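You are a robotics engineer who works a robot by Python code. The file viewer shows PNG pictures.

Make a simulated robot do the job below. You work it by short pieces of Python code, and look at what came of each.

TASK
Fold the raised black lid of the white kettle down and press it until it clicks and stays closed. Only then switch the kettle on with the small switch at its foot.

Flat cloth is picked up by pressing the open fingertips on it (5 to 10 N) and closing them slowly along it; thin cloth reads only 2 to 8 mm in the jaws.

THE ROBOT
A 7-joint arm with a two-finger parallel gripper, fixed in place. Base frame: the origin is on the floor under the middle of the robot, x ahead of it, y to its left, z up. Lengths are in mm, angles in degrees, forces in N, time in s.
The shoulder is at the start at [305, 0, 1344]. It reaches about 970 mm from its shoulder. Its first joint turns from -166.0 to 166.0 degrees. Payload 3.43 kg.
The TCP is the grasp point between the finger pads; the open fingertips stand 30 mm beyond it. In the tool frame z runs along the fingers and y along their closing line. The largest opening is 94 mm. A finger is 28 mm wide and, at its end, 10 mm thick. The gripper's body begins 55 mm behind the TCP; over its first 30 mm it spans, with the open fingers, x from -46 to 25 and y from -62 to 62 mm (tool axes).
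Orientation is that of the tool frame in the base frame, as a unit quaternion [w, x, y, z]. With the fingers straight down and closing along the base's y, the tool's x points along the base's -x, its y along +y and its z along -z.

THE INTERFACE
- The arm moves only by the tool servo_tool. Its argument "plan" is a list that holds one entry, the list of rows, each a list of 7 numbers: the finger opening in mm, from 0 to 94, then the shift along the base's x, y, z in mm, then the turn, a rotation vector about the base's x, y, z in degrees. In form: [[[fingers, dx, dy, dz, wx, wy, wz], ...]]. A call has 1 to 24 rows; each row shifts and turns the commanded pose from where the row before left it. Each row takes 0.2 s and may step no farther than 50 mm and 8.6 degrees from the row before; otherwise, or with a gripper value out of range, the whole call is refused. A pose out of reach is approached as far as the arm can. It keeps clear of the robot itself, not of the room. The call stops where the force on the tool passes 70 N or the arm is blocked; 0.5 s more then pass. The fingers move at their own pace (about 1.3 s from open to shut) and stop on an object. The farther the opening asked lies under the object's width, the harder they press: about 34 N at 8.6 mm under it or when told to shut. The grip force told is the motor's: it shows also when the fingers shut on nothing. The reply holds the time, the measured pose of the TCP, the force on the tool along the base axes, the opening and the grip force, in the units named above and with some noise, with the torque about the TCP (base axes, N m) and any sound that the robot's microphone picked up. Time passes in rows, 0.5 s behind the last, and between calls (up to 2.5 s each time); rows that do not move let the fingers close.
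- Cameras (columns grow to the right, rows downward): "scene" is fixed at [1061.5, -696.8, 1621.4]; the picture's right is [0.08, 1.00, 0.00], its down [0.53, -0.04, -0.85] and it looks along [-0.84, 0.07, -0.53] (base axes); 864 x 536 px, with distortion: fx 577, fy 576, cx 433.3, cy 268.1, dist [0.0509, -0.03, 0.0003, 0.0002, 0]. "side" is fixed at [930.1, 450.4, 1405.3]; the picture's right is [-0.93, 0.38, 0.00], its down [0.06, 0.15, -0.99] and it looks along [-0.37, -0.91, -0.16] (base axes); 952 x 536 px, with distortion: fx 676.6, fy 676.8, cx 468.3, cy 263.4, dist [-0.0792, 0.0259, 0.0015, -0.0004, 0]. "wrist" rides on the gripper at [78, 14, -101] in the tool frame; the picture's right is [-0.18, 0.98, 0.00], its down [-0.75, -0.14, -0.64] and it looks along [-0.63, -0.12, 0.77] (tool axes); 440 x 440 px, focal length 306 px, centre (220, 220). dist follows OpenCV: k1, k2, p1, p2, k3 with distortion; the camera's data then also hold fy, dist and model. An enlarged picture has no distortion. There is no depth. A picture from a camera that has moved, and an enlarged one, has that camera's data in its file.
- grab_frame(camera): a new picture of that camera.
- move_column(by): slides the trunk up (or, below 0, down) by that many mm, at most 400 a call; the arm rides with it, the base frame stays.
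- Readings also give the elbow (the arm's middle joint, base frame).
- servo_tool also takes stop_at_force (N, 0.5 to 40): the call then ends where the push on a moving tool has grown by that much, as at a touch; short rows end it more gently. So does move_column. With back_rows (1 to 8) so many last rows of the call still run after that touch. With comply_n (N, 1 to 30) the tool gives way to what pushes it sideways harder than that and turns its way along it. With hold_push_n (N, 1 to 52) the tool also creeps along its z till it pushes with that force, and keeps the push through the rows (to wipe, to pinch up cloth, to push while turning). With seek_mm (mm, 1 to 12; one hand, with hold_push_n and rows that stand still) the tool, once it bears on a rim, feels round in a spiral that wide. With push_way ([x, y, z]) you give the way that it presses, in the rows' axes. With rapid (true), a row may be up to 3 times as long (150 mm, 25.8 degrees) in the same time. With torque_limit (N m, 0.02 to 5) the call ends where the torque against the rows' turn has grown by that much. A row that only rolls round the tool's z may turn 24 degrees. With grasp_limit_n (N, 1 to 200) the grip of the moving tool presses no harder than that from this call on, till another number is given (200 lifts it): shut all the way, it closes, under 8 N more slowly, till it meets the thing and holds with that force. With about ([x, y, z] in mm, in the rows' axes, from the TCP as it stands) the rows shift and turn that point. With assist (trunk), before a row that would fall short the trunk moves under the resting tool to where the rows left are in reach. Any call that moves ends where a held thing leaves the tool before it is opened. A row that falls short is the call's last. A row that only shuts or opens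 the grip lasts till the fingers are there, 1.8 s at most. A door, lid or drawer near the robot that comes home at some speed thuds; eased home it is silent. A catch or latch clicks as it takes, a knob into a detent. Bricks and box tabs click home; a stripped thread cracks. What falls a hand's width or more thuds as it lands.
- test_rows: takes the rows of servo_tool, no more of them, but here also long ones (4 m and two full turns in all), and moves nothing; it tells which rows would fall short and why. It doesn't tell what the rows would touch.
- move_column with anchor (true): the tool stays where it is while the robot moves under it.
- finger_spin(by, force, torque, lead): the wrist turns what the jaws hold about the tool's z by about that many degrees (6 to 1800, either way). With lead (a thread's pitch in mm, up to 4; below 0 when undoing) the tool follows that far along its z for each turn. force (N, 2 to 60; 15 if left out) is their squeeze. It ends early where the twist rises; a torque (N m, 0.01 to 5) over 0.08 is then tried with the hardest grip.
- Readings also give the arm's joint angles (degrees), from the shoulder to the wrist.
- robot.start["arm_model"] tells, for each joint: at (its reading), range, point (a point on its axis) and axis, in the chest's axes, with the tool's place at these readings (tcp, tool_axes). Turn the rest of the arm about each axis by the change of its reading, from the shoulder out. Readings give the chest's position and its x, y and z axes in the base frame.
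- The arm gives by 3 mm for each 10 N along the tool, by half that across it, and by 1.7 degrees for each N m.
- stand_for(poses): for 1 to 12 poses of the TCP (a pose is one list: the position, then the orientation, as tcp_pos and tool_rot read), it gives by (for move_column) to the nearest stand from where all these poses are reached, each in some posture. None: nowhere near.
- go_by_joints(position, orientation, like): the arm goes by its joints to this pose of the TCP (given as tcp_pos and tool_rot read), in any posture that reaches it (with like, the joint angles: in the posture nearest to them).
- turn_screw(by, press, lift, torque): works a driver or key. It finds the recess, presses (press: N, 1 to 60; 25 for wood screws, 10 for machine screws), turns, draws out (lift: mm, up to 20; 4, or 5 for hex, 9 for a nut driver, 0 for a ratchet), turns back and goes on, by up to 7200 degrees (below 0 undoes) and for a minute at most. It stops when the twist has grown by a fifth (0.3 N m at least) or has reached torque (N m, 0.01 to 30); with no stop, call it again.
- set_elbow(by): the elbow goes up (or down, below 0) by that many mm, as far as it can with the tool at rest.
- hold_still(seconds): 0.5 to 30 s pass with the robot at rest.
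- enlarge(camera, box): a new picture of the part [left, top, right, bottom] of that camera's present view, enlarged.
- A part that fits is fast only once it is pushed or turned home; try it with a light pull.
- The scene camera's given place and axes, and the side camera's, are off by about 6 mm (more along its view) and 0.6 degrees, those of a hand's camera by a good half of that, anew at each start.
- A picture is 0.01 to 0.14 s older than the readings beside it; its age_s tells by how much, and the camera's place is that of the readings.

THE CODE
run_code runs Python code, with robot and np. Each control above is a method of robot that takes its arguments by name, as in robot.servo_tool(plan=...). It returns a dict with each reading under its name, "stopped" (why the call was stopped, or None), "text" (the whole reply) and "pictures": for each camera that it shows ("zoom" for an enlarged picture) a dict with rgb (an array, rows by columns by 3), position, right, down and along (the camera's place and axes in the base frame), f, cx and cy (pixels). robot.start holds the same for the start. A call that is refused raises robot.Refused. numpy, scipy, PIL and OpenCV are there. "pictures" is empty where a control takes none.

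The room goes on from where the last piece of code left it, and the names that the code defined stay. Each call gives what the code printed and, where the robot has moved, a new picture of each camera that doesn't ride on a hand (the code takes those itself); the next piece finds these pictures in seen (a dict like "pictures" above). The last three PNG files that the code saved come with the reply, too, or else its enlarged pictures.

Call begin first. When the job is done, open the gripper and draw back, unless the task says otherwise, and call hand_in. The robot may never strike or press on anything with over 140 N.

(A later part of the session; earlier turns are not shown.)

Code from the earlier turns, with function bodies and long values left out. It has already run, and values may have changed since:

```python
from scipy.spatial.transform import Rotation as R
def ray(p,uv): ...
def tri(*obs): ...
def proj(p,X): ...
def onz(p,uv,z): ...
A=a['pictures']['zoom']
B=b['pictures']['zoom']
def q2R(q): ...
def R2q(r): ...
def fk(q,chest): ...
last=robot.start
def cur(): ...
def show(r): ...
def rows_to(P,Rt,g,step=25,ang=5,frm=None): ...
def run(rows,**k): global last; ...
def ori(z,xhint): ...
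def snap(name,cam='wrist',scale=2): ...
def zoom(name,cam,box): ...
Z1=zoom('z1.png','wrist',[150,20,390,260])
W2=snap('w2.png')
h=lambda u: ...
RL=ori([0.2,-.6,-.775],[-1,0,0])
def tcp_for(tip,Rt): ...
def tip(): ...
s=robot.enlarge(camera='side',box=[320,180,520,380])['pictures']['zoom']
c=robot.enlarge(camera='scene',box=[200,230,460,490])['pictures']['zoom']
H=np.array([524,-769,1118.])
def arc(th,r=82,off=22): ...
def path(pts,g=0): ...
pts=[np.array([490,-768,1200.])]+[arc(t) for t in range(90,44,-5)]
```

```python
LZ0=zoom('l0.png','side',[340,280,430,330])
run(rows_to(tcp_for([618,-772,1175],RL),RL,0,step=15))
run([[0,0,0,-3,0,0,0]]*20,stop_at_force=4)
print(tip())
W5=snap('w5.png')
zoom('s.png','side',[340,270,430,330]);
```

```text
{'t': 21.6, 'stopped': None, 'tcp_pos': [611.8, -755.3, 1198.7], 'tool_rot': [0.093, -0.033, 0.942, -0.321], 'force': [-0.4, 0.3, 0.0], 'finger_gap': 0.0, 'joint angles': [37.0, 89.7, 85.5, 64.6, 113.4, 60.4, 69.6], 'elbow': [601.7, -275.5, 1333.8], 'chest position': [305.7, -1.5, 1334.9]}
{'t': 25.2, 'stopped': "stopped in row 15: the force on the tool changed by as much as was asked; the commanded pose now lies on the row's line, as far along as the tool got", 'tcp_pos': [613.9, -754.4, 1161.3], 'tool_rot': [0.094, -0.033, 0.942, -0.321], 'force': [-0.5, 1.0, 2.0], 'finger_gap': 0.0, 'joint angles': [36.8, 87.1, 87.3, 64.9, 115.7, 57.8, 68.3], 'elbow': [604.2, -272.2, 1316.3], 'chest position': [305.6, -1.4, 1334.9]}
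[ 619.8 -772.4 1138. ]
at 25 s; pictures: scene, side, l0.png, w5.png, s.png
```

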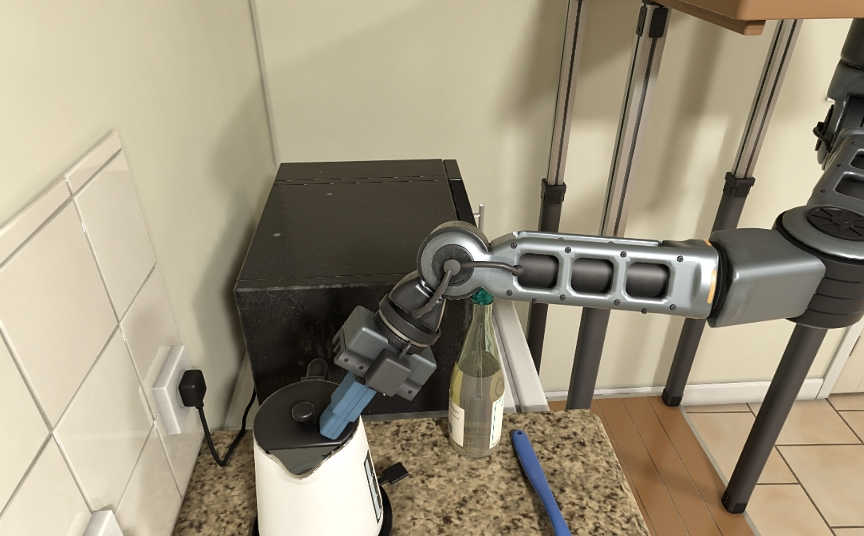

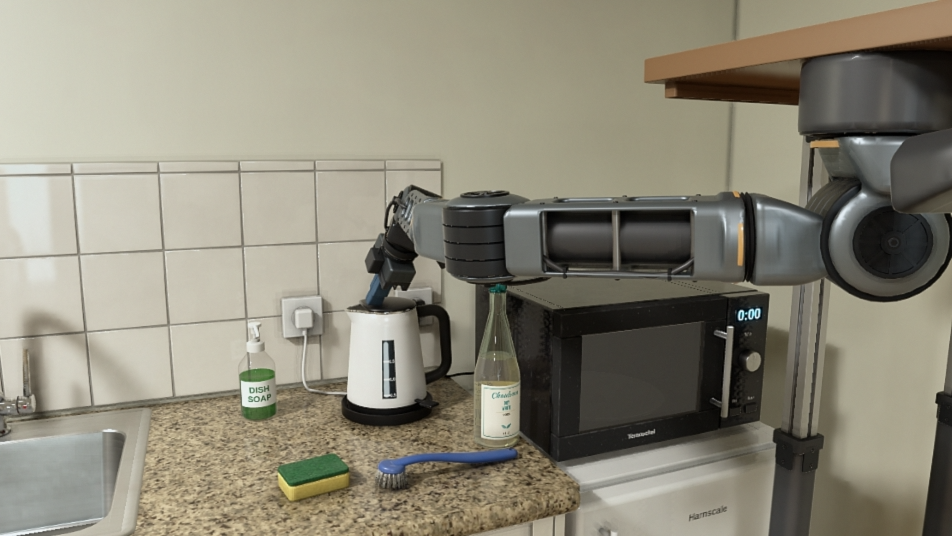

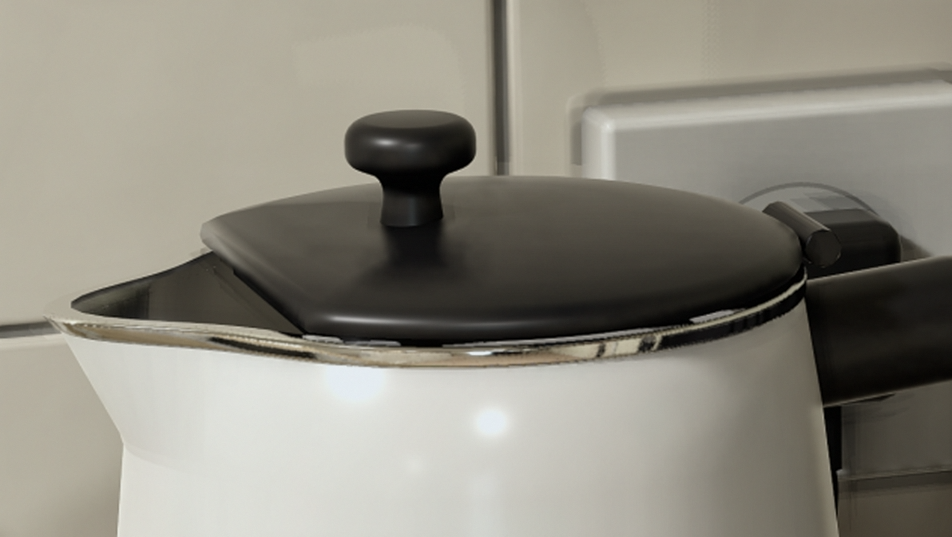

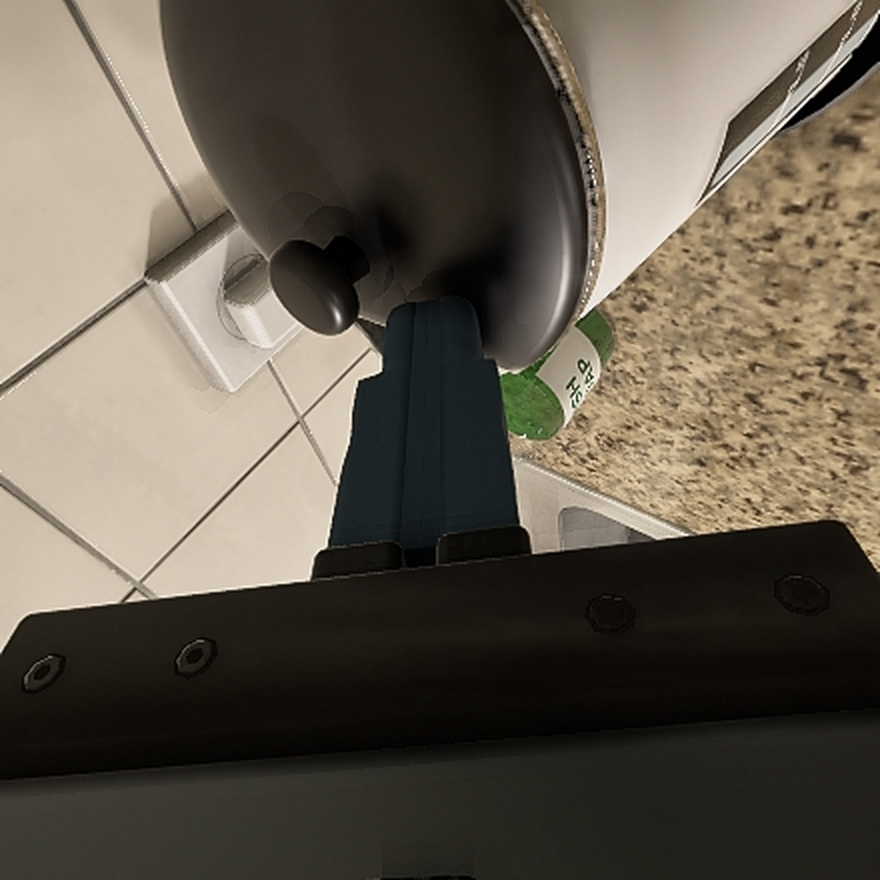

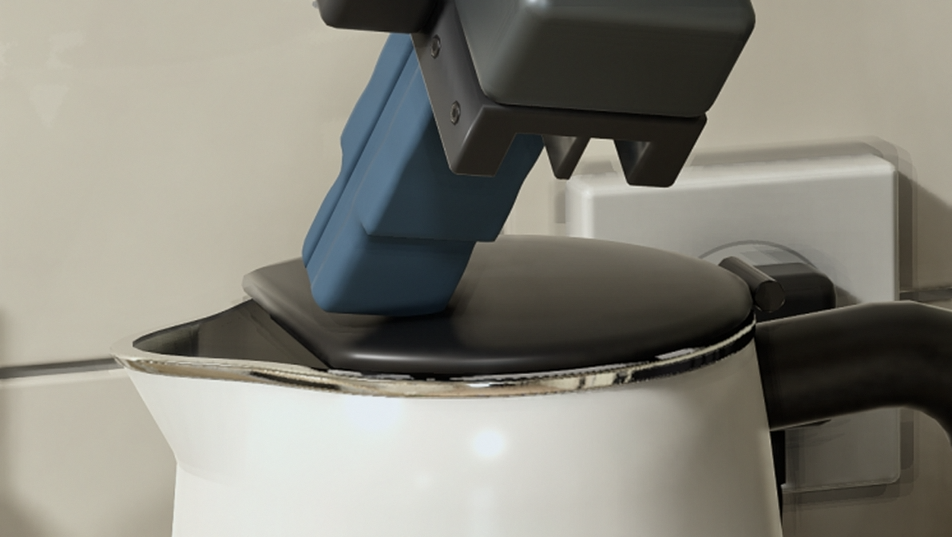

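```python
for i in range(5):
    run([[0,0,0,-0.75,0,0,0]]*2+[[0]*7]*2,stop_at_force=16)
    print(tip())
    if last['force'][2]>15 or last['stopped']: break
zoom('s.png','side',[340,270,430,330]);
```

```text
{'t': 26.1, 'stopped': None, 'tcp_pos': [613.9, -754.3, 1160.8], 'tool_rot': [0.094, -0.032, 0.941, -0.323], 'force': [-0.5, -0.8, 4.5], 'finger_gap': 0.0, 'joint angles': [36.7, 87.0, 87.3, 65.0, 115.8, 57.7, 68.2], 'elbow': [605.0, -270.1, 1317.8], 'chest position': [305.5, -1.3, 1335.0]}
  >> mean force: [-0.08, -0.58, 4.11]
[ 619.8 -772.4 1137.6]
{'t': 27.1, 'stopped': None, 'tcp_pos': [612.0, -753.7, 1160.3], 'tool_rot': [0.093, -0.033, 0.941, -0.323], 'force': [-0.5, 0.1, 5.7], 'finger_gap': 0.0, 'joint angles': [36.7, 86.9, 87.3, 65.0, 115.9, 57.6, 68.2], 'elbow': [605.0, -270.1, 1317.8], 'chest position': [305.5, -1.2, 1335.0]}
  >> mean force: [-0.12, -0.32, 5.75]
[ 617.9 -771.8 1137.1]
{'t': 28.1, 'stopped': None, 'tcp_pos': [612.7, -753.0, 1159.4], 'tool_rot': [0.095, -0.033, 0.94, -0.325], 'force': [0.9, -0.5, 8.3], 'finger_gap': 0.0, 'joint angles': [36.7, 86.9, 87.4, 65.2, 116.2, 57.4, 67.9], 'elbow': [604.4, -271.2, 1314.3], 'chest position': [305.5, -1.1, 1335.0]}
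  >> mean force: [1.49, -0.86, 7.53]
[ 618.7 -771.2 1136.3]
{'t': 29.1, 'stopped': None, 'tcp_pos': [612.7, -753.0, 1159.0], 'tool_rot': [0.095, -0.033, 0.94, -0.326], 'force': [1.8, -1.6, 9.9], 'finger_gap': 0.0, 'joint angles': [36.6, 86.8, 87.4, 65.2, 116.3, 57.3, 67.8], 'elbow': [606.0, -270.4, 1315.3], 'chest position': [305.5, -1.0, 1335.0]}
  >> mean force: [0.56, -0.64, 9.18]
[ 618.7 -771.2 1135.9]
{'t': 30.1, 'stopped': None, 'tcp_pos': [612.8, -754.7, 1159.9], 'tool_rot': [0.094, -0.033, 0.94, -0.326], 'force': [-0.6, 0.3, 10.8], 'finger_gap': 0.0, 'joint angles': [36.6, 86.8, 87.4, 65.2, 116.2, 57.2, 67.9], 'elbow': [606.4, -269.7, 1310.7], 'chest position': [307.7, -1.8, 1335.5]}
  >> mean force: [0.04, -0.12, 11.07]
[ 618.7 -772.9 1136.8]
at 30 s; pictures: scene, side, s.png
```

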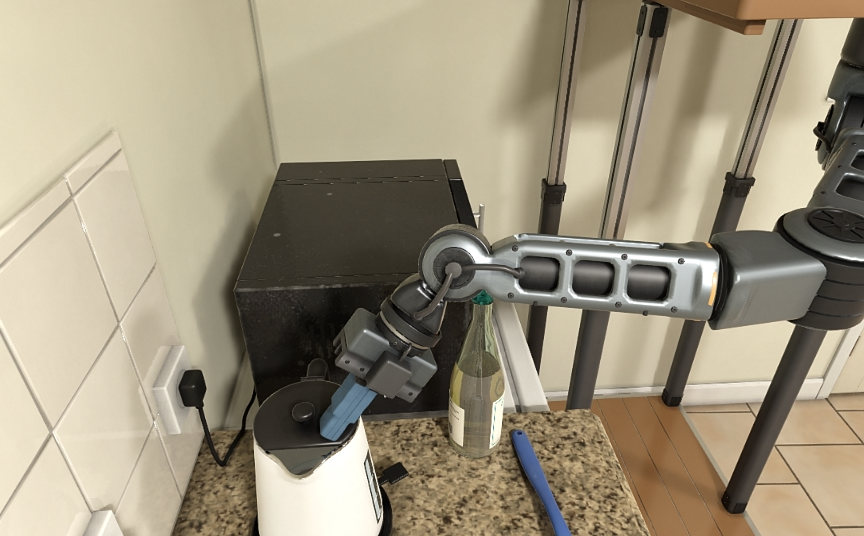

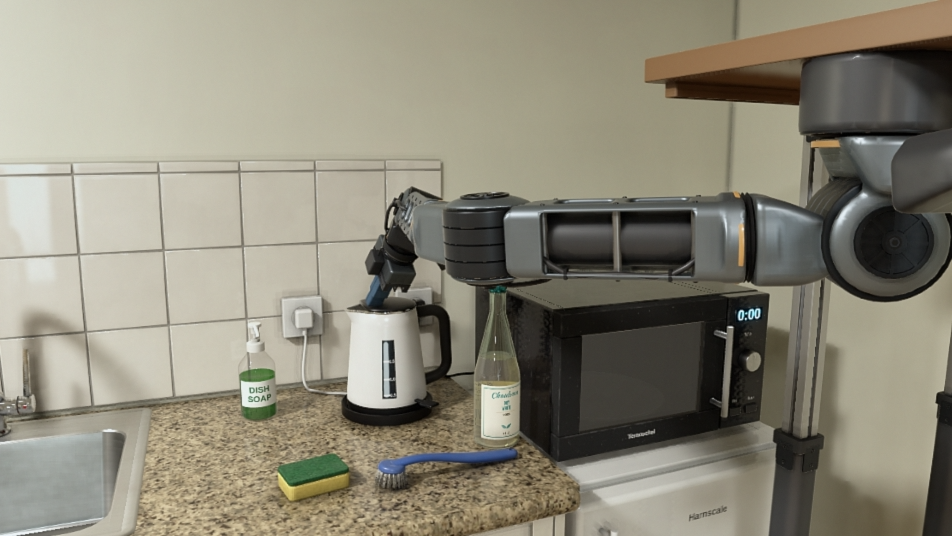

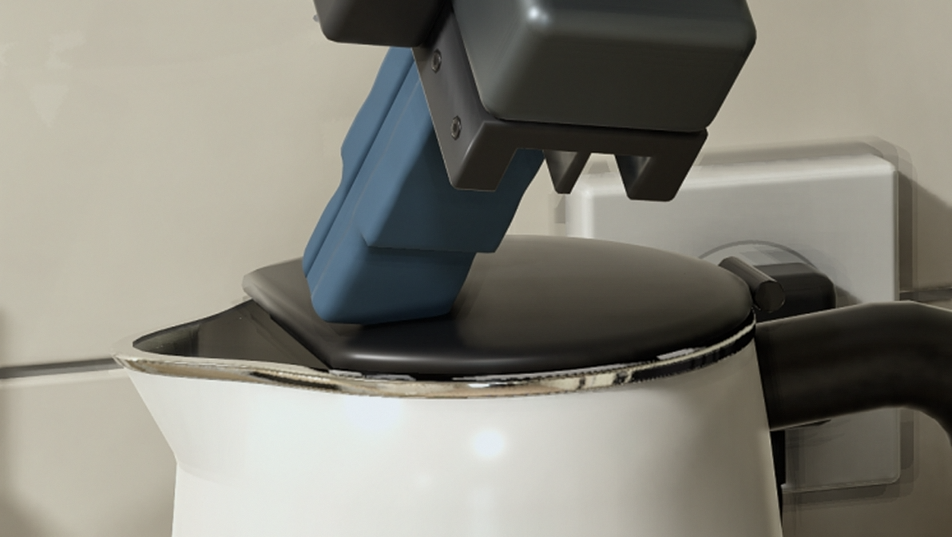

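```python
for i in range(4):
    run([[0,0,0,-1,0,0,0]]*2+[[0]*7]*2,stop_at_force=16)
    print(tip())
    if last['force'][2]>19 or last['stopped']: break
zoom('s.png','side',[340,270,430,330]);
run([[0,0,0,5,0,0,0]]*4+[[0,0,0,15,0,0,0]]*4)
LZ1=zoom('l1.png','side',[340,280,430,330])
d=np.abs(LZ1['rgb'].astype(float)-LZ0['rgb']).mean(2);print(d.mean())
```

```text
{'t': 31.1, 'stopped': None, 'tcp_pos': [613.4, -752.9, 1158.2], 'tool_rot': [0.093, -0.034, 0.94, -0.328], 'force': [0.0, -1.0, 14.5], 'finger_gap': 0.0, 'joint angles': [36.6, 86.7, 87.4, 65.2, 116.3, 57.0, 67.8], 'elbow': [606.4, -269.7, 1310.7], 'chest position': [307.6, -1.6, 1335.5]}
  >> mean force: [-0.17, -0.6, 14.36]
[ 619.3 -771.2 1135.2]
{'t': 32.1, 'stopped': None, 'tcp_pos': [613.4, -752.8, 1158.1], 'tool_rot': [0.094, -0.034, 0.939, -0.329], 'force': [0.5, 0.2, 16.3], 'finger_gap': 0.0, 'joint angles': [36.5, 86.6, 87.5, 65.3, 116.4, 56.9, 67.7], 'elbow': [604.1, -271.2, 1310.9], 'chest position': [307.5, -1.5, 1335.5]}
  >> mean force: [-0.01, -0.25, 16.87]
[ 619.4 -771.1 1135.1]
{'t': 33.1, 'stopped': None, 'tcp_pos': [613.4, -752.7, 1157.9], 'tool_rot': [0.093, -0.034, 0.939, -0.33], 'force': [1.1, -1.0, 20.6], 'finger_gap': 0.0, 'joint angles': [36.4, 86.5, 87.5, 65.4, 116.5, 56.7, 67.6], 'elbow': [607.9, -269.0, 1312.7], 'chest position': [307.5, -1.3, 1335.6]}
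  >> mean force: [-0.33, -0.51, 20.0]
[ 619.3 -771.1 1134.9]
{'t': 35.1, 'stopped': None, 'tcp_pos': [612.9, -753.8, 1226.2], 'tool_rot': [0.094, -0.032, 0.942, -0.321], 'force': [0.8, 0.2, -0.5], 'finger_gap': 0.0, 'joint angles': [37.1, 92.1, 84.9, 64.3, 111.3, 61.9, 70.3], 'elbow': [601.7, -275.0, 1355.7], 'chest position': [308.0, -2.3, 1335.3]}
2.3730178291055712
at 35 s; pictures: scene, side, s.png, l1.png
```

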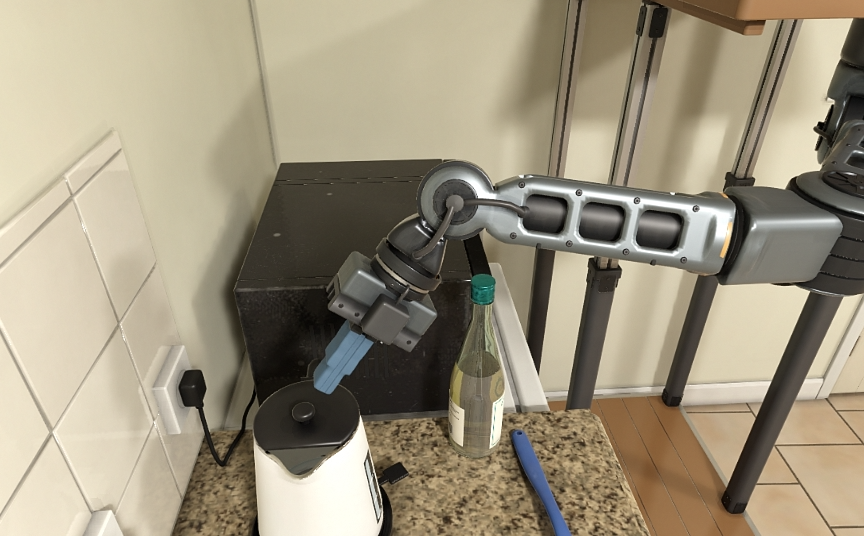

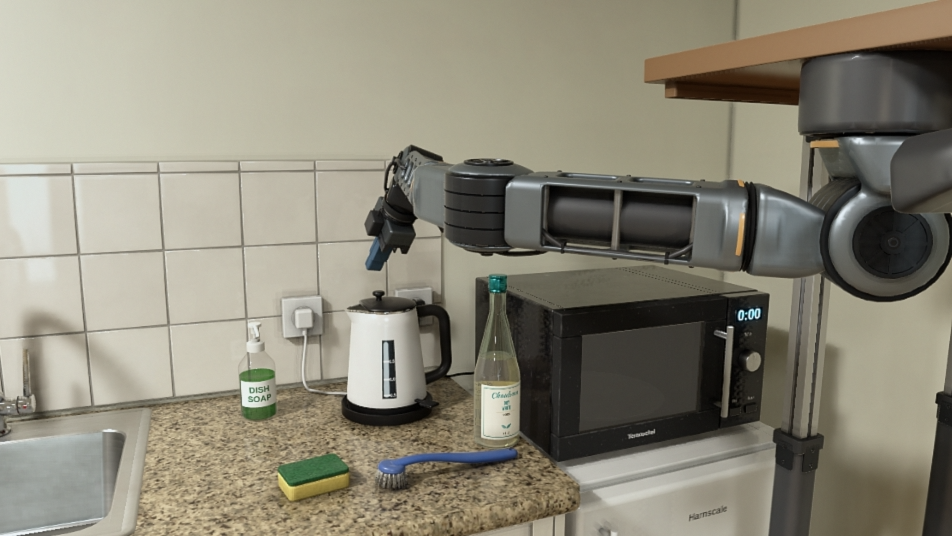

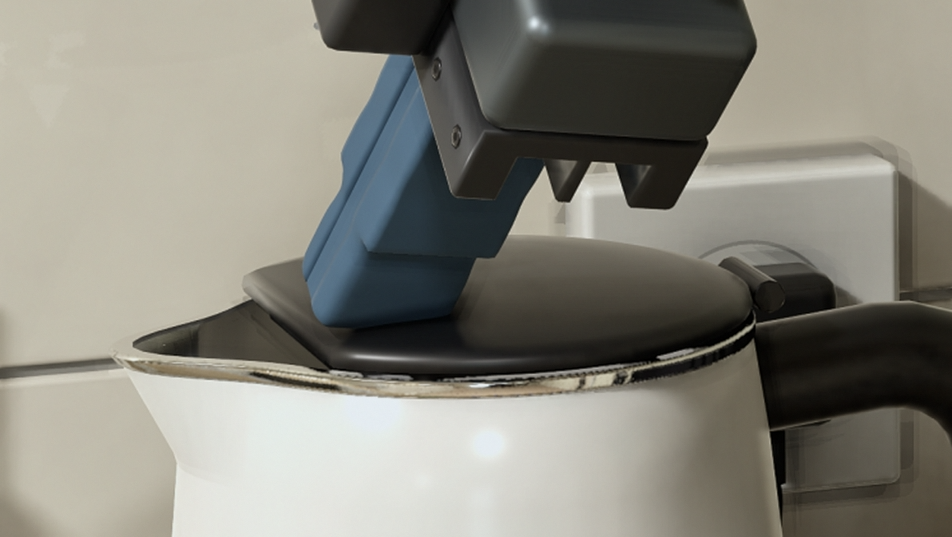

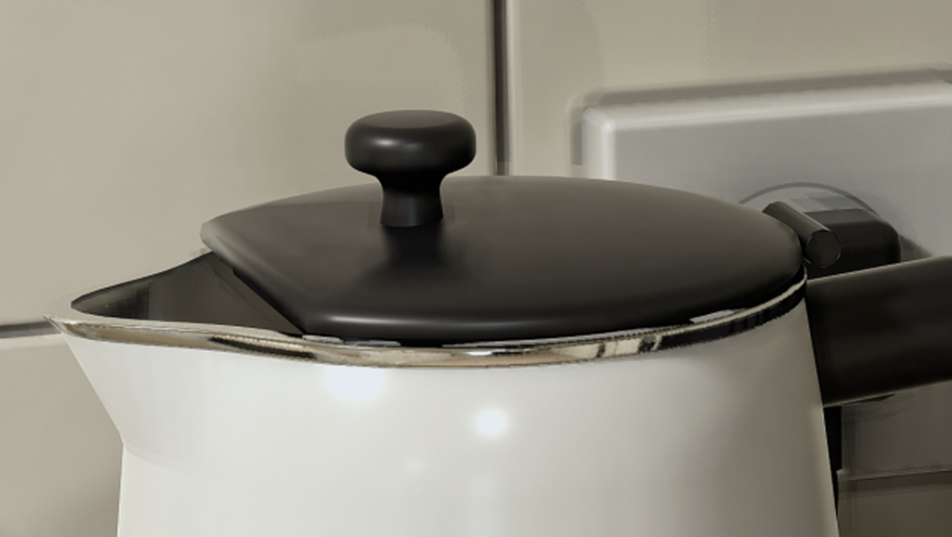

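```python
KC=np.array([588,-799.]);BC=np.array([449,-580.]);SW=np.array([532,-704,945.])
def box(x,y,z,n=5): return np.array([[a,b,c] for a in np.linspace(*x,n) for b in np.linspace(*y,n) for c in np.linspace(*z,n)])
cyl=np.array([[45*np.cos(t),45*np.sin(t),z] for t in np.linspace(0,6.28,12) for z in np.linspace(-250,-110,8)])
HAND=np.vstack([box((-25,25),(-62,62),(-110,-55)),box((-48,-25),(-22,22),(-100,-55)),box((60,98),(-6,34),(-122,-88)),box((-15,15),(-20,20),(-55,-10)),cyl])
def clear(tp,Rt):
    P=HAND@Rt.as_matrix().T+tcp_for(tp,Rt)
    dk=np.hypot(np.maximum(0,np.linalg.norm(P[:,:2]-KC,axis=1)-np.interp(P[:,2],[930,1120],[80,63])),np.maximum(0,P[:,2]-1150))
    db=np.hypot(np.maximum(0,np.linalg.norm(P[:,:2]-BC,axis=1)-np.interp(P[:,2],[1050,1150],[39,16])),np.maximum(0,P[:,2]-1210))
    return dk.min(),db.min()
res=[]
for tilt in (20,25,30,35,40):
  for az in range(30,100,10):
    u=np.array([np.sin(np.radians(tilt))*np.cos(np.radians(az)),np.sin(np.radians(tilt))*np.sin(np.radians(az)),np.cos(np.radians(tilt))])
    for xa in range(150,380,10):
        Rt=ori(-u,[np.cos(np.radians(xa)),np.sin(np.radians(xa)),0])
        c=clear(SW,Rt);res.append((min(c),tilt,az,xa,*c))
res.sort(reverse=True)
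for r in res[:25]: print(np.array(r))
```

```text
[ 32.7  40.   70.  330.   32.7  32.8]
[ 30.1  40.   70.  320.   33.5  30.1]
[ 28.6  40.   70.  340.   28.6  33.4]
[ 26.4  40.   60.  320.   26.4  44.4]
[ 26.4  40.   70.  370.   26.4  28.7]
[ 26.3  35.   70.  330.   26.3  34.3]
[ 26.2  40.   70.  350.   26.2  30.9]
[ 25.7  40.   70.  310.   25.7  28.8]
[ 25.4  40.   70.  360.   25.4  29.3]
[ 24.6  40.   60.  330.   24.6  46.9]
[ 24.6  40.   60.  240.   24.6  32.9]
[ 24.3  40.   60.  250.   24.3  28.9]
[ 23.2  30.   80.  330.   23.2  25.4]
[ 22.3  35.   80.  330.   32.8  22.3]
[ 21.6  35.   70.  340.   21.6  33.4]
[ 21.4  35.   80.  320.   25.8  21.4]
[ 21.3  35.   70.  320.   21.3  33.1]
[ 21.1  40.   70.  280.   22.3  21.1]
[ 20.7  35.   80.  340.   27.9  20.7]
[ 20.7  30.   80.  340.   20.7  22.7]
[ 20.6  40.   60.  340.   20.6  44.4]
[ 20.2  40.   70.  300.   20.2  29.1]
[ 20.1  35.   70.  240.   22.5  20.1]
[ 20.1  30.   70.  330.   20.1  36. ]
[ 20.   40.   60.  210.   20.   21.5]
at 35 s; pictures: none, as the robot has not moved
```

```python
def mk(tilt,az,xa):
    u=np.array([np.sin(np.radians(tilt))*np.cos(np.radians(az)),np.sin(np.radians(tilt))*np.sin(np.radians(az)),np.cos(np.radians(tilt))])
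    return ori(-u,[np.cos(np.radians(xa)),np.sin(np.radians(xa)),0])
for tilt in (40,45,50,55):
  res=[]
  for az in range(35,85,5):
    for xa in range(150,380,10):
        Rt=mk(tilt,az,xa);c=clear(SW,Rt)
        zmin=(HAND@Rt.as_matrix().T+tcp_for(SW,Rt))[:,2].min()
        res.append((min(c),tilt,az,xa,*c,zmin))
  res.sort(reverse=True)
  for r in res[:5]: print(np.array(r))
```

```text
[ 32.7  40.   70.  330.   32.7  32.8 961.6]
[ 30.2  40.   65.  320.   30.2  37.8 961.1]
[ 30.1  40.   70.  320.   33.5  30.1 960.7]
[ 28.8  40.   65.  330.   28.8  40.  962.2]
[ 28.6  40.   70.  340.   28.6  33.4 962.8]
[ 34.8  45.   65.  320.   34.8  37.4 957.4]
[ 34.5  45.   65.  310.   34.5  36.2 956.5]
[ 33.5  45.   70.  340.   34.8  33.5 959.1]
[ 33.5  45.   65.  330.   33.5  39.5 958.5]
[ 32.5  45.   60.  320.   32.5  44.5 957.9]
[ 37.1  50.   65.  320.   37.1  37.7 949.6]
[ 36.3  50.   65.  310.   38.6  36.3 948.6]
[ 36.2  50.   60.  310.   36.2  43.1 949. ]
[ 36.1  50.   60.  300.   36.1  42.3 948.4]
[ 35.9  50.   65.  300.   40.6  35.9 948.5]
[ 41.1  55.   60.  290.   41.1  42.2 939.1]
[ 39.8  55.   60.  300.   39.8  42.4 939.1]
[ 39.4  55.   60.  280.   39.6  39.4 940.3]
[ 38.3  55.   65.  330.   38.3  39.6 942. ]
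[ 38.1  55.   60.  310.   38.1  43.5 939.9]
at 35 s; pictures: none, as the robot has not moved
```

```python
RS=mk(45,65,320)
def chk(rows):
    p,r=cur();m=[]
    for row in rows:
        p=p+row[1:4];r=R.from_rotvec(np.radians(row[4:]))*r
        m.append(clear(p+30*r.as_matrix()[:,2],r))
    return np.min(m,0)
P1=tcp_for([625,-690,1220],RS)
rw=rows_to(P1,RS,0,step=15,ang=6.5);print(len(rw),chk(rw),robot.test_rows(plan=[rw])['text'])
if chk(rw).min()>30:
    run(rw)
    rw=rows_to(tcp_for([580,-660,1060],RS),RS,0,step=15);print(len(rw),chk(rw),robot.test_rows(plan=[rw])['text'])
    W6=snap('w6.png')
```

```text
24 [ 71.6 119.6] every row is in reach
{'t': 40.4, 'stopped': None, 'tcp_pos': [634.1, -669.9, 1239.4], 'tool_rot': [0.381, 0.88, -0.281, -0.049], 'force': [0.5, 0.2, -0.1], 'finger_gap': 0.0, 'joint angles': [24.8, 78.2, 63.1, 70.9, 91.8, 69.5, -53.4], 'elbow': [652.1, -196.8, 1272.3], 'chest position': [306.4, -1.3, 1337.7]}
12 [75. 86.] every row is in reach
at 40 s; pictures: scene, side, w6.png
```

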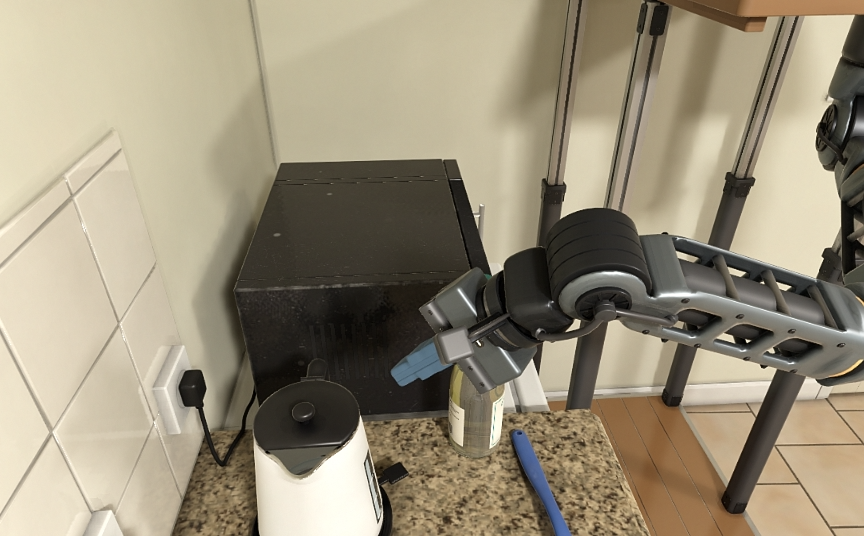

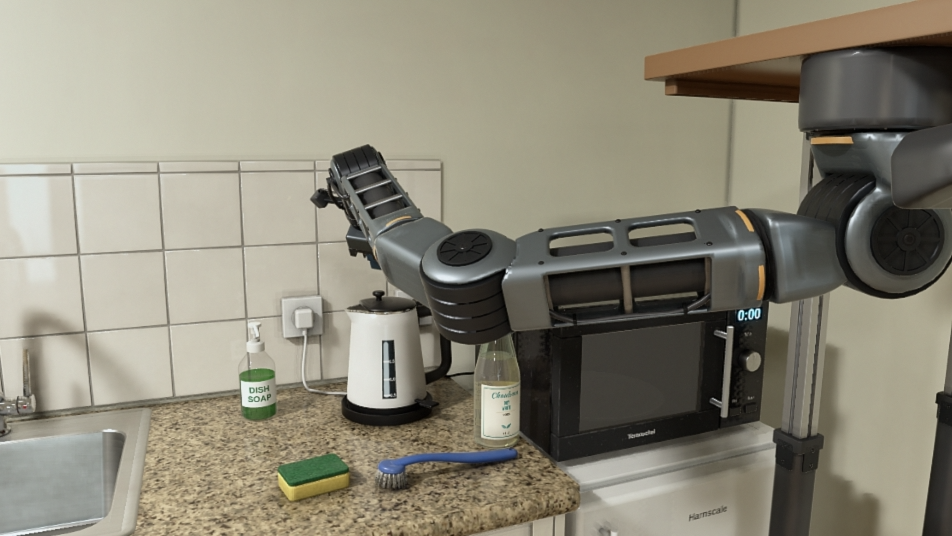

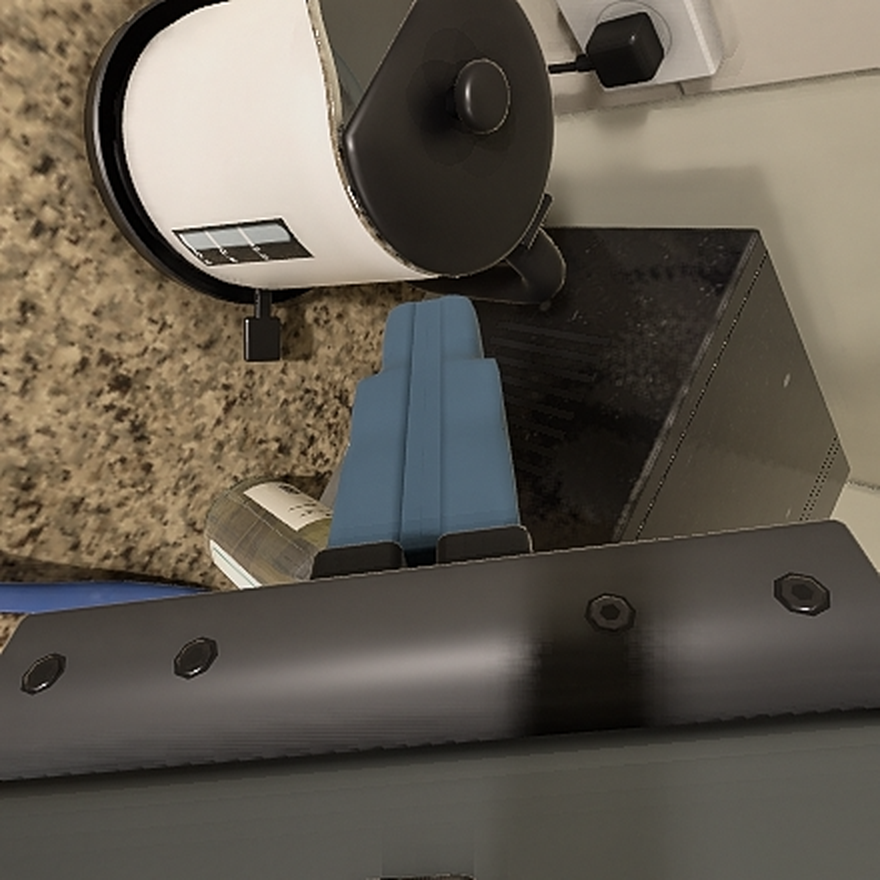

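```python
Z6=zoom('z6.png','wrist',[90,120,170,200])
run(rw)
W7=snap('w7.png')
u=proj(W7,SW);print(u)
Z7=zoom('z7.png','wrist',[int(u[0]-50),int(u[1]-50),int(u[0]+50),int(u[1]+50)])
```

```text
{'t': 43.1, 'stopped': None, 'tcp_pos': [589.4, -640.3, 1082.4], 'tool_rot': [0.381, 0.879, -0.282, -0.048], 'force': [0.2, -0.1, 0.6], 'finger_gap': 0.0, 'joint angles': [18.9, 63.9, 72.1, 82.7, 102.1, 60.3, -55.8], 'elbow': [640.8, -154.5, 1167.3], 'chest position': [307.4, 0.1, 1333.9]}
[188.2 138. ]
at 43 s; pictures: scene, side, z6.png, w7.png, z7.png
```

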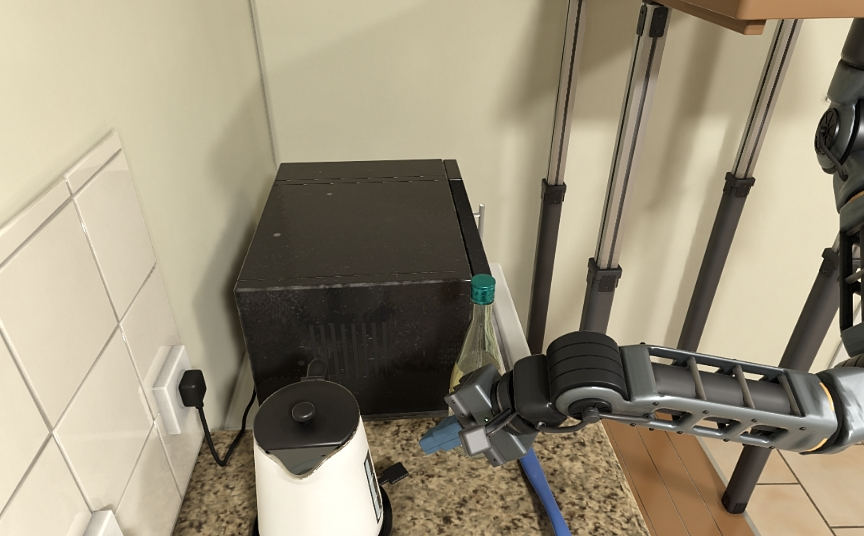

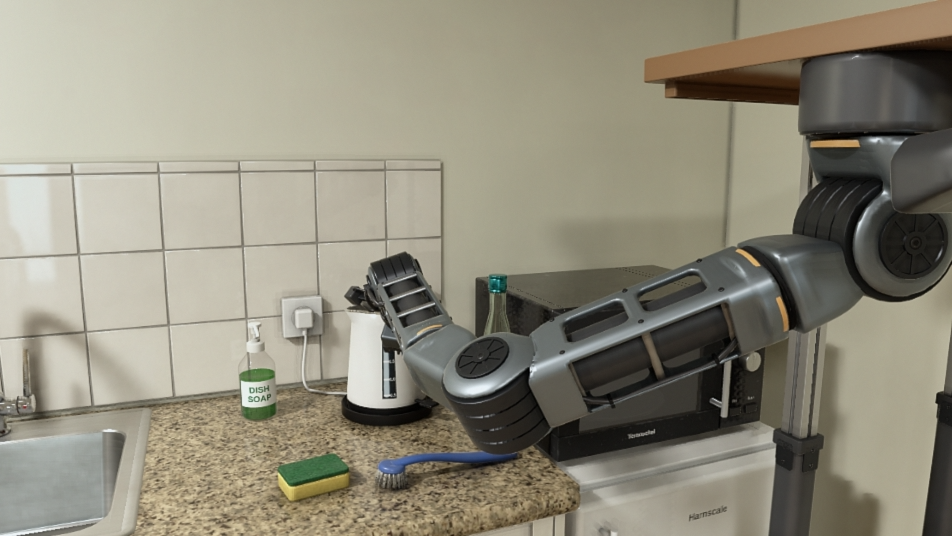

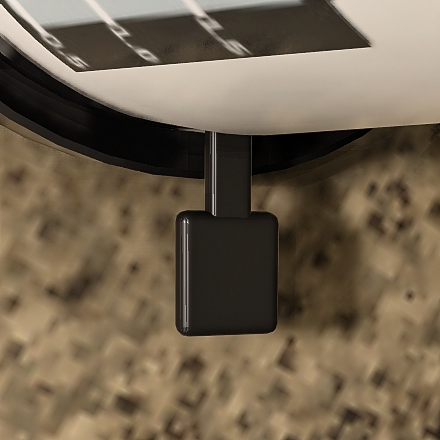

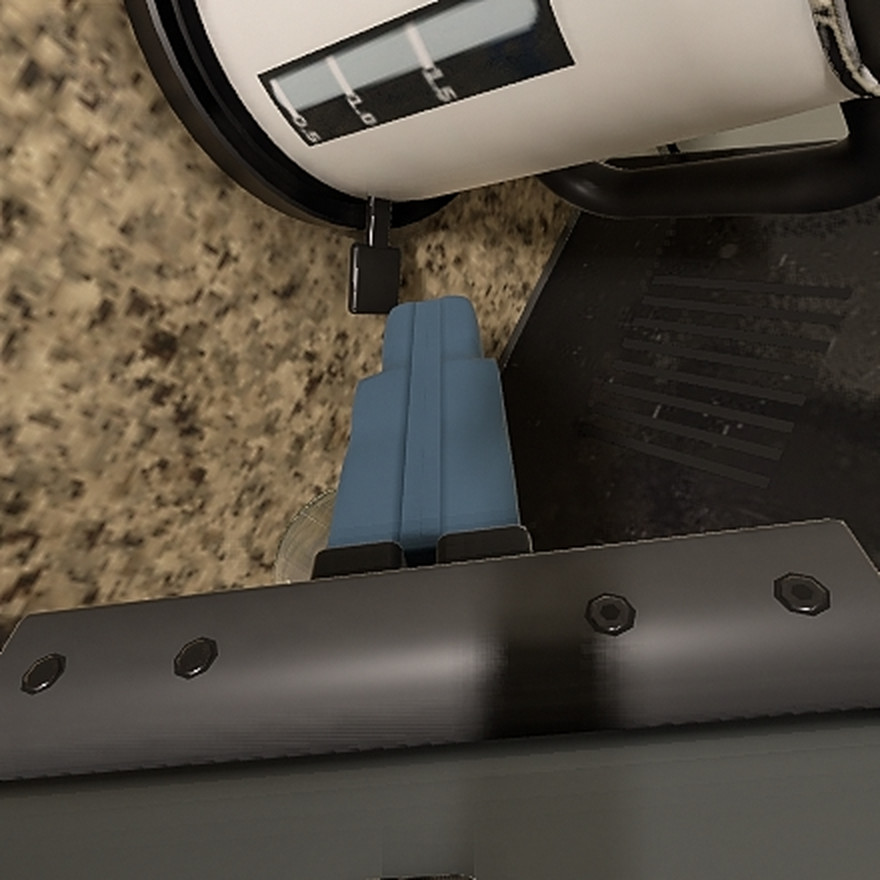

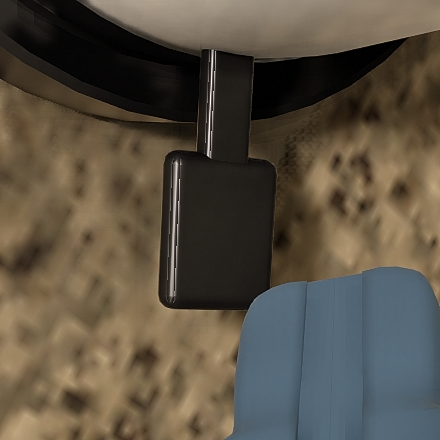

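```python
print(tri((Z1,(377,125)),(Z6,(232,273)),(Z7,(224,234))))
print(tri((Z1,(377,125)),(Z6,(232,273)),(Z7,(224,234)),(A,(551,438)),(B,(559,394))))
print(tri((Z7,(224,234)),(A,(551,438+14))))
M=RS.as_matrix();np.set_printoptions(precision=2);print(M)
for sx in(-1,1):
  for sy in(-1,1): print(sx,sy,M@[sx*13,sy*9,0], proj(W7,tip()+M@[sx*14,sy*10,0])*2)
np.set_printoptions(precision=1)
```

```text
(array([ 533. , -701.4,  949.5]), array([0.4, 0.4, 0.3]))
(array([ 532.1, -703. ,  945.6]), array([2.4, 2. , 1.3, 6.8, 6.6]))
(array([ 529.3, -706.8,  931.1]), array([6.7, 6.7]))
[[ 0.83 -0.46 -0.3 ]
 [-0.53 -0.55 -0.64]
 [ 0.13  0.69 -0.71]]
-1 -1 [-6.69 11.91 -7.96] [411.19 403.91]
-1 1 [-15.01   1.99   4.54] [486.82 392.45]
1 -1 [15.01 -1.99 -4.54] [385.82 308.91]
1 1 [  6.69 -11.91   7.96] [470.51 294.47]
at 43 s; pictures: none, as the robot has not moved
```

```python
rw=rows_to(tcp_for([550,-685,1000],RS),RS,0,step=10);print(chk(rw),robot.test_rows(plan=[rw])['text'])
run(rw,stop_at_force=4)
if not last['stopped']:
    rw=rows_to(tcp_for([536.5,-709,975],RS),RS,0,step=5);print(chk(rw))
    run(rw,stop_at_force=4)
print(tip())
W8=snap('w8.png')
zoom('s.png','side',[370,360,470,430]);zoom('c.png','scene',[340,390,520,520]);
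```

```text
[52.9 50.1] every row is in reach
{'t': 46.6, 'stopped': None, 'tcp_pos': [558.2, -667.3, 1022.0], 'tool_rot': [0.377, 0.88, -0.284, -0.048], 'force': [-1.2, 0.1, -0.3], 'finger_gap': 0.0, 'joint angles': [23.6, 60.5, 74.6, 77.6, 105.3, 55.1, -54.9], 'elbow': [616.1, -178.5, 1148.0], 'chest position': [307.3, 0.1, 1334.0]}
[31.2 46.3]
{'t': 48.6, 'stopped': None, 'tcp_pos': [546.1, -689.4, 996.8], 'tool_rot': [0.382, 0.878, -0.284, -0.048], 'force': [-0.1, -0.3, 0.3], 'finger_gap': 0.0, 'joint angles': [27.8, 59.6, 74.3, 71.9, 105.1, 51.9, -52.5], 'elbow': [600.8, -197.8, 1140.3], 'chest position': [307.3, -0.1, 1334.0]}
[ 537.1 -708.7  975.7]
at 49 s; pictures: scene, side, w8.png, s.png, c.png
```

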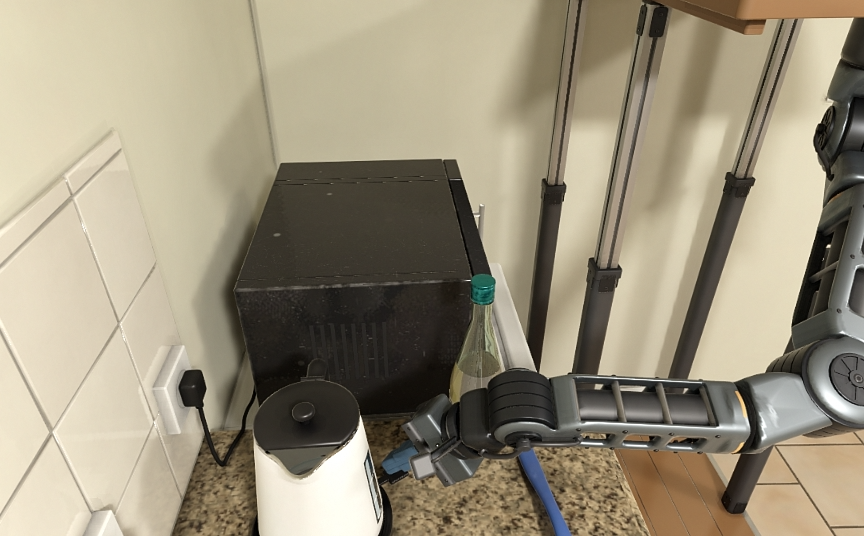

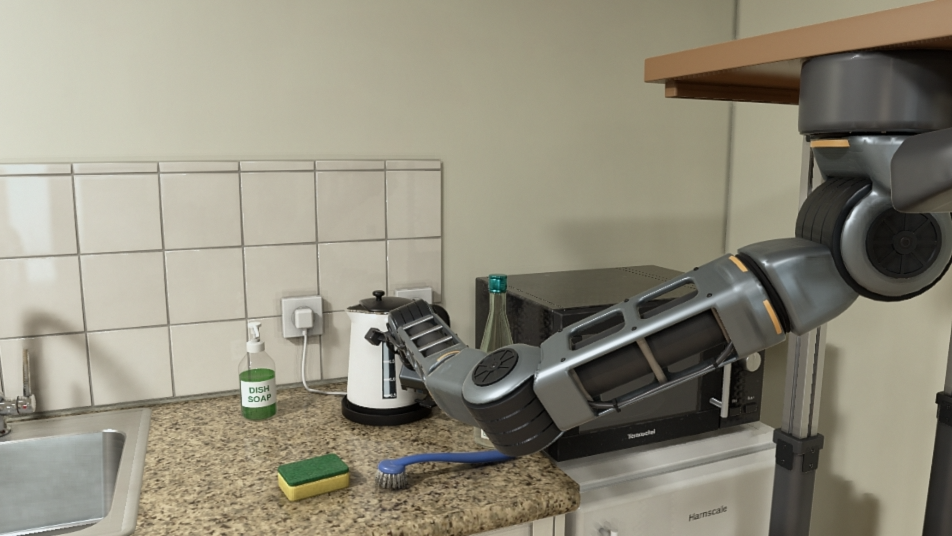

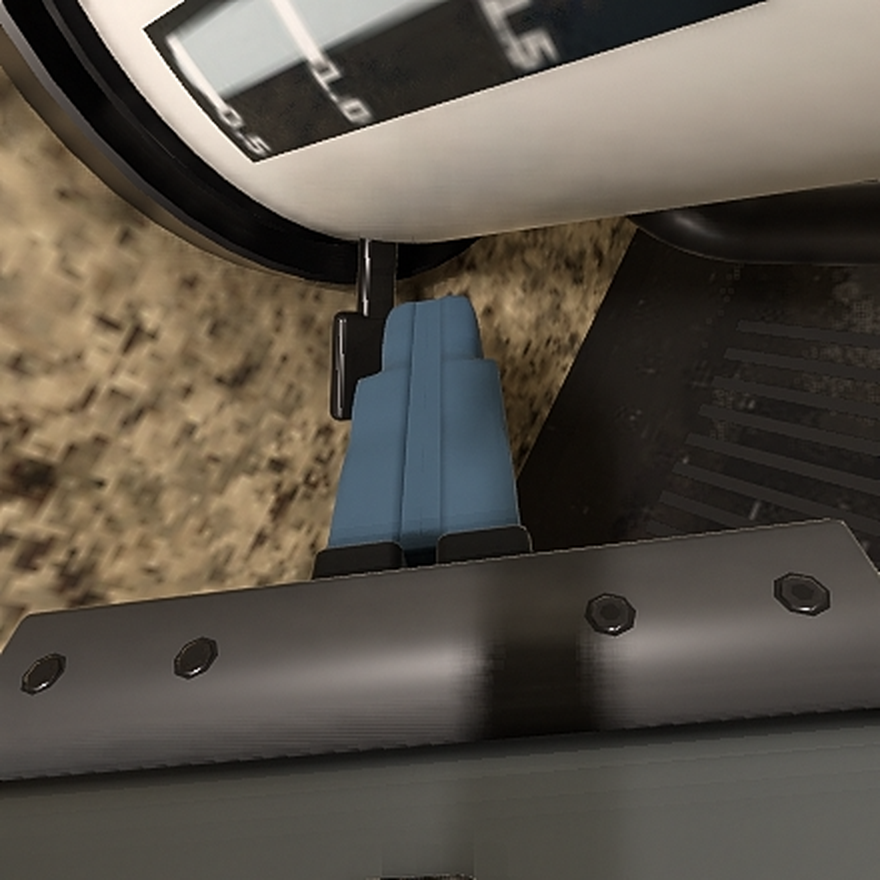

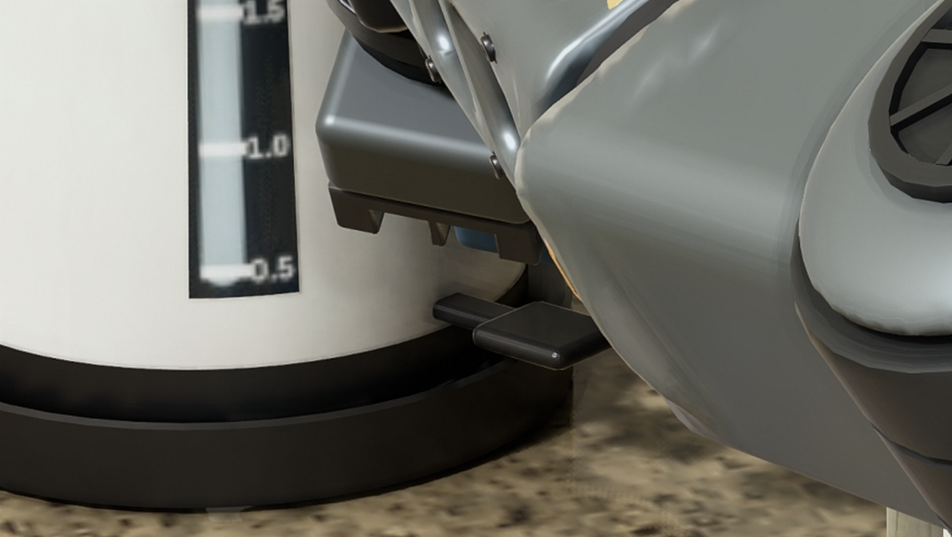

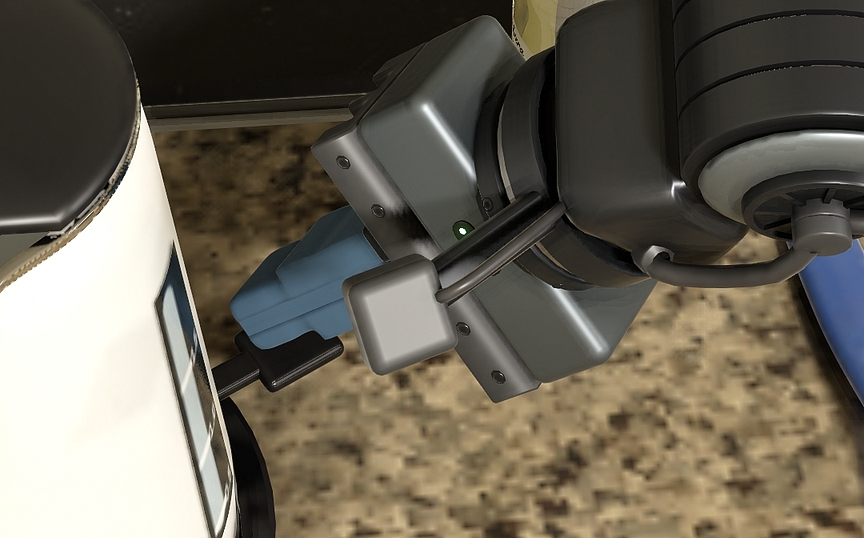

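```python
run([[0,0,0,-2,0,0,0]]*6,stop_at_force=2.5)
for i in range(10):
    run([[0,0,0,-1,0,0,0]]*3+[[0]*7]*2,stop_at_force=5)
    print('tip',tip())
    if 'click' in last['text'] or last['force'][2]>6 or last['stopped']: break
W9=snap('w9.png')
zoom('s.png','side',[370,360,470,430]);zoom('c.png','scene',[340,390,520,520]);
```

```text
{'t': 50.2, 'stopped': None, 'tcp_pos': [546.5, -689.2, 983.0], 'tool_rot': [0.382, 0.879, -0.283, -0.048], 'force': [0.9, -0.1, -1.8], 'finger_gap': 0.0, 'joint angles': [28.0, 58.8, 74.5, 70.7, 105.0, 51.0, -51.3], 'elbow': [596.9, -197.5, 1136.8], 'chest position': [307.3, 0.0, 1334.0]}
{'t': 51.3, 'stopped': None, 'tcp_pos': [544.8, -688.8, 979.2], 'tool_rot': [0.382, 0.878, -0.284, -0.048], 'force': [1.0, -0.8, -0.2], 'finger_gap': 0.0, 'joint angles': [28.1, 58.6, 74.6, 70.6, 105.1, 50.8, -51.1], 'elbow': [595.1, -199.1, 1135.6], 'chest position': [307.3, 0.0, 1334.0]}
  >> mean force: [0.42, 0.46, 0.29]
tip [ 535.8 -708.1  958.1]
{'t': 52.5, 'stopped': None, 'tcp_pos': [545.5, -689.5, 977.5], 'tool_rot': [0.382, 0.878, -0.283, -0.048], 'force': [0.8, -1.2, 2.4], 'finger_gap': 0.0, 'joint angles': [28.1, 58.4, 74.6, 70.4, 105.1, 50.6, -50.8], 'elbow': [596.4, -196.5, 1133.3], 'chest position': [307.2, 0.0, 1334.0]}
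  >> mean force: [-0.18, -0.63, 1.05]
tip [ 536.5 -708.8  956.4]
{'t': 53.7, 'stopped': None, 'tcp_pos': [546.2, -688.7, 974.3], 'tool_rot': [0.382, 0.878, -0.284, -0.048], 'force': [0.2, -0.1, 0.0], 'finger_gap': 0.0, 'joint angles': [28.1, 58.2, 74.7, 70.1, 105.0, 50.4, -50.6], 'elbow': [593.0, -195.7, 1133.5], 'chest position': [307.3, 0.0, 1334.0]}
  >> mean force: [0.21, -0.35, -0.13]
tip [ 537.2 -708.   953.2]
{'t': 54.9, 'stopped': None, 'tcp_pos': [546.0, -689.2, 971.1], 'tool_rot': [0.382, 0.878, -0.284, -0.048], 'force': [-0.4, 0.2, -0.2], 'finger_gap': 0.0, 'joint angles': [28.2, 58.0, 74.8, 69.8, 105.0, 50.2, -50.2], 'elbow': [592.9, -196.8, 1129.9], 'chest position': [307.3, 0.0, 1334.0]}
  >> mean force: [0.22, 0.04, 0.03]
  >> heard: click
tip [ 537.  -708.5  950. ]
at 55 s; pictures: scene, side, w9.png, s.png, c.png
```

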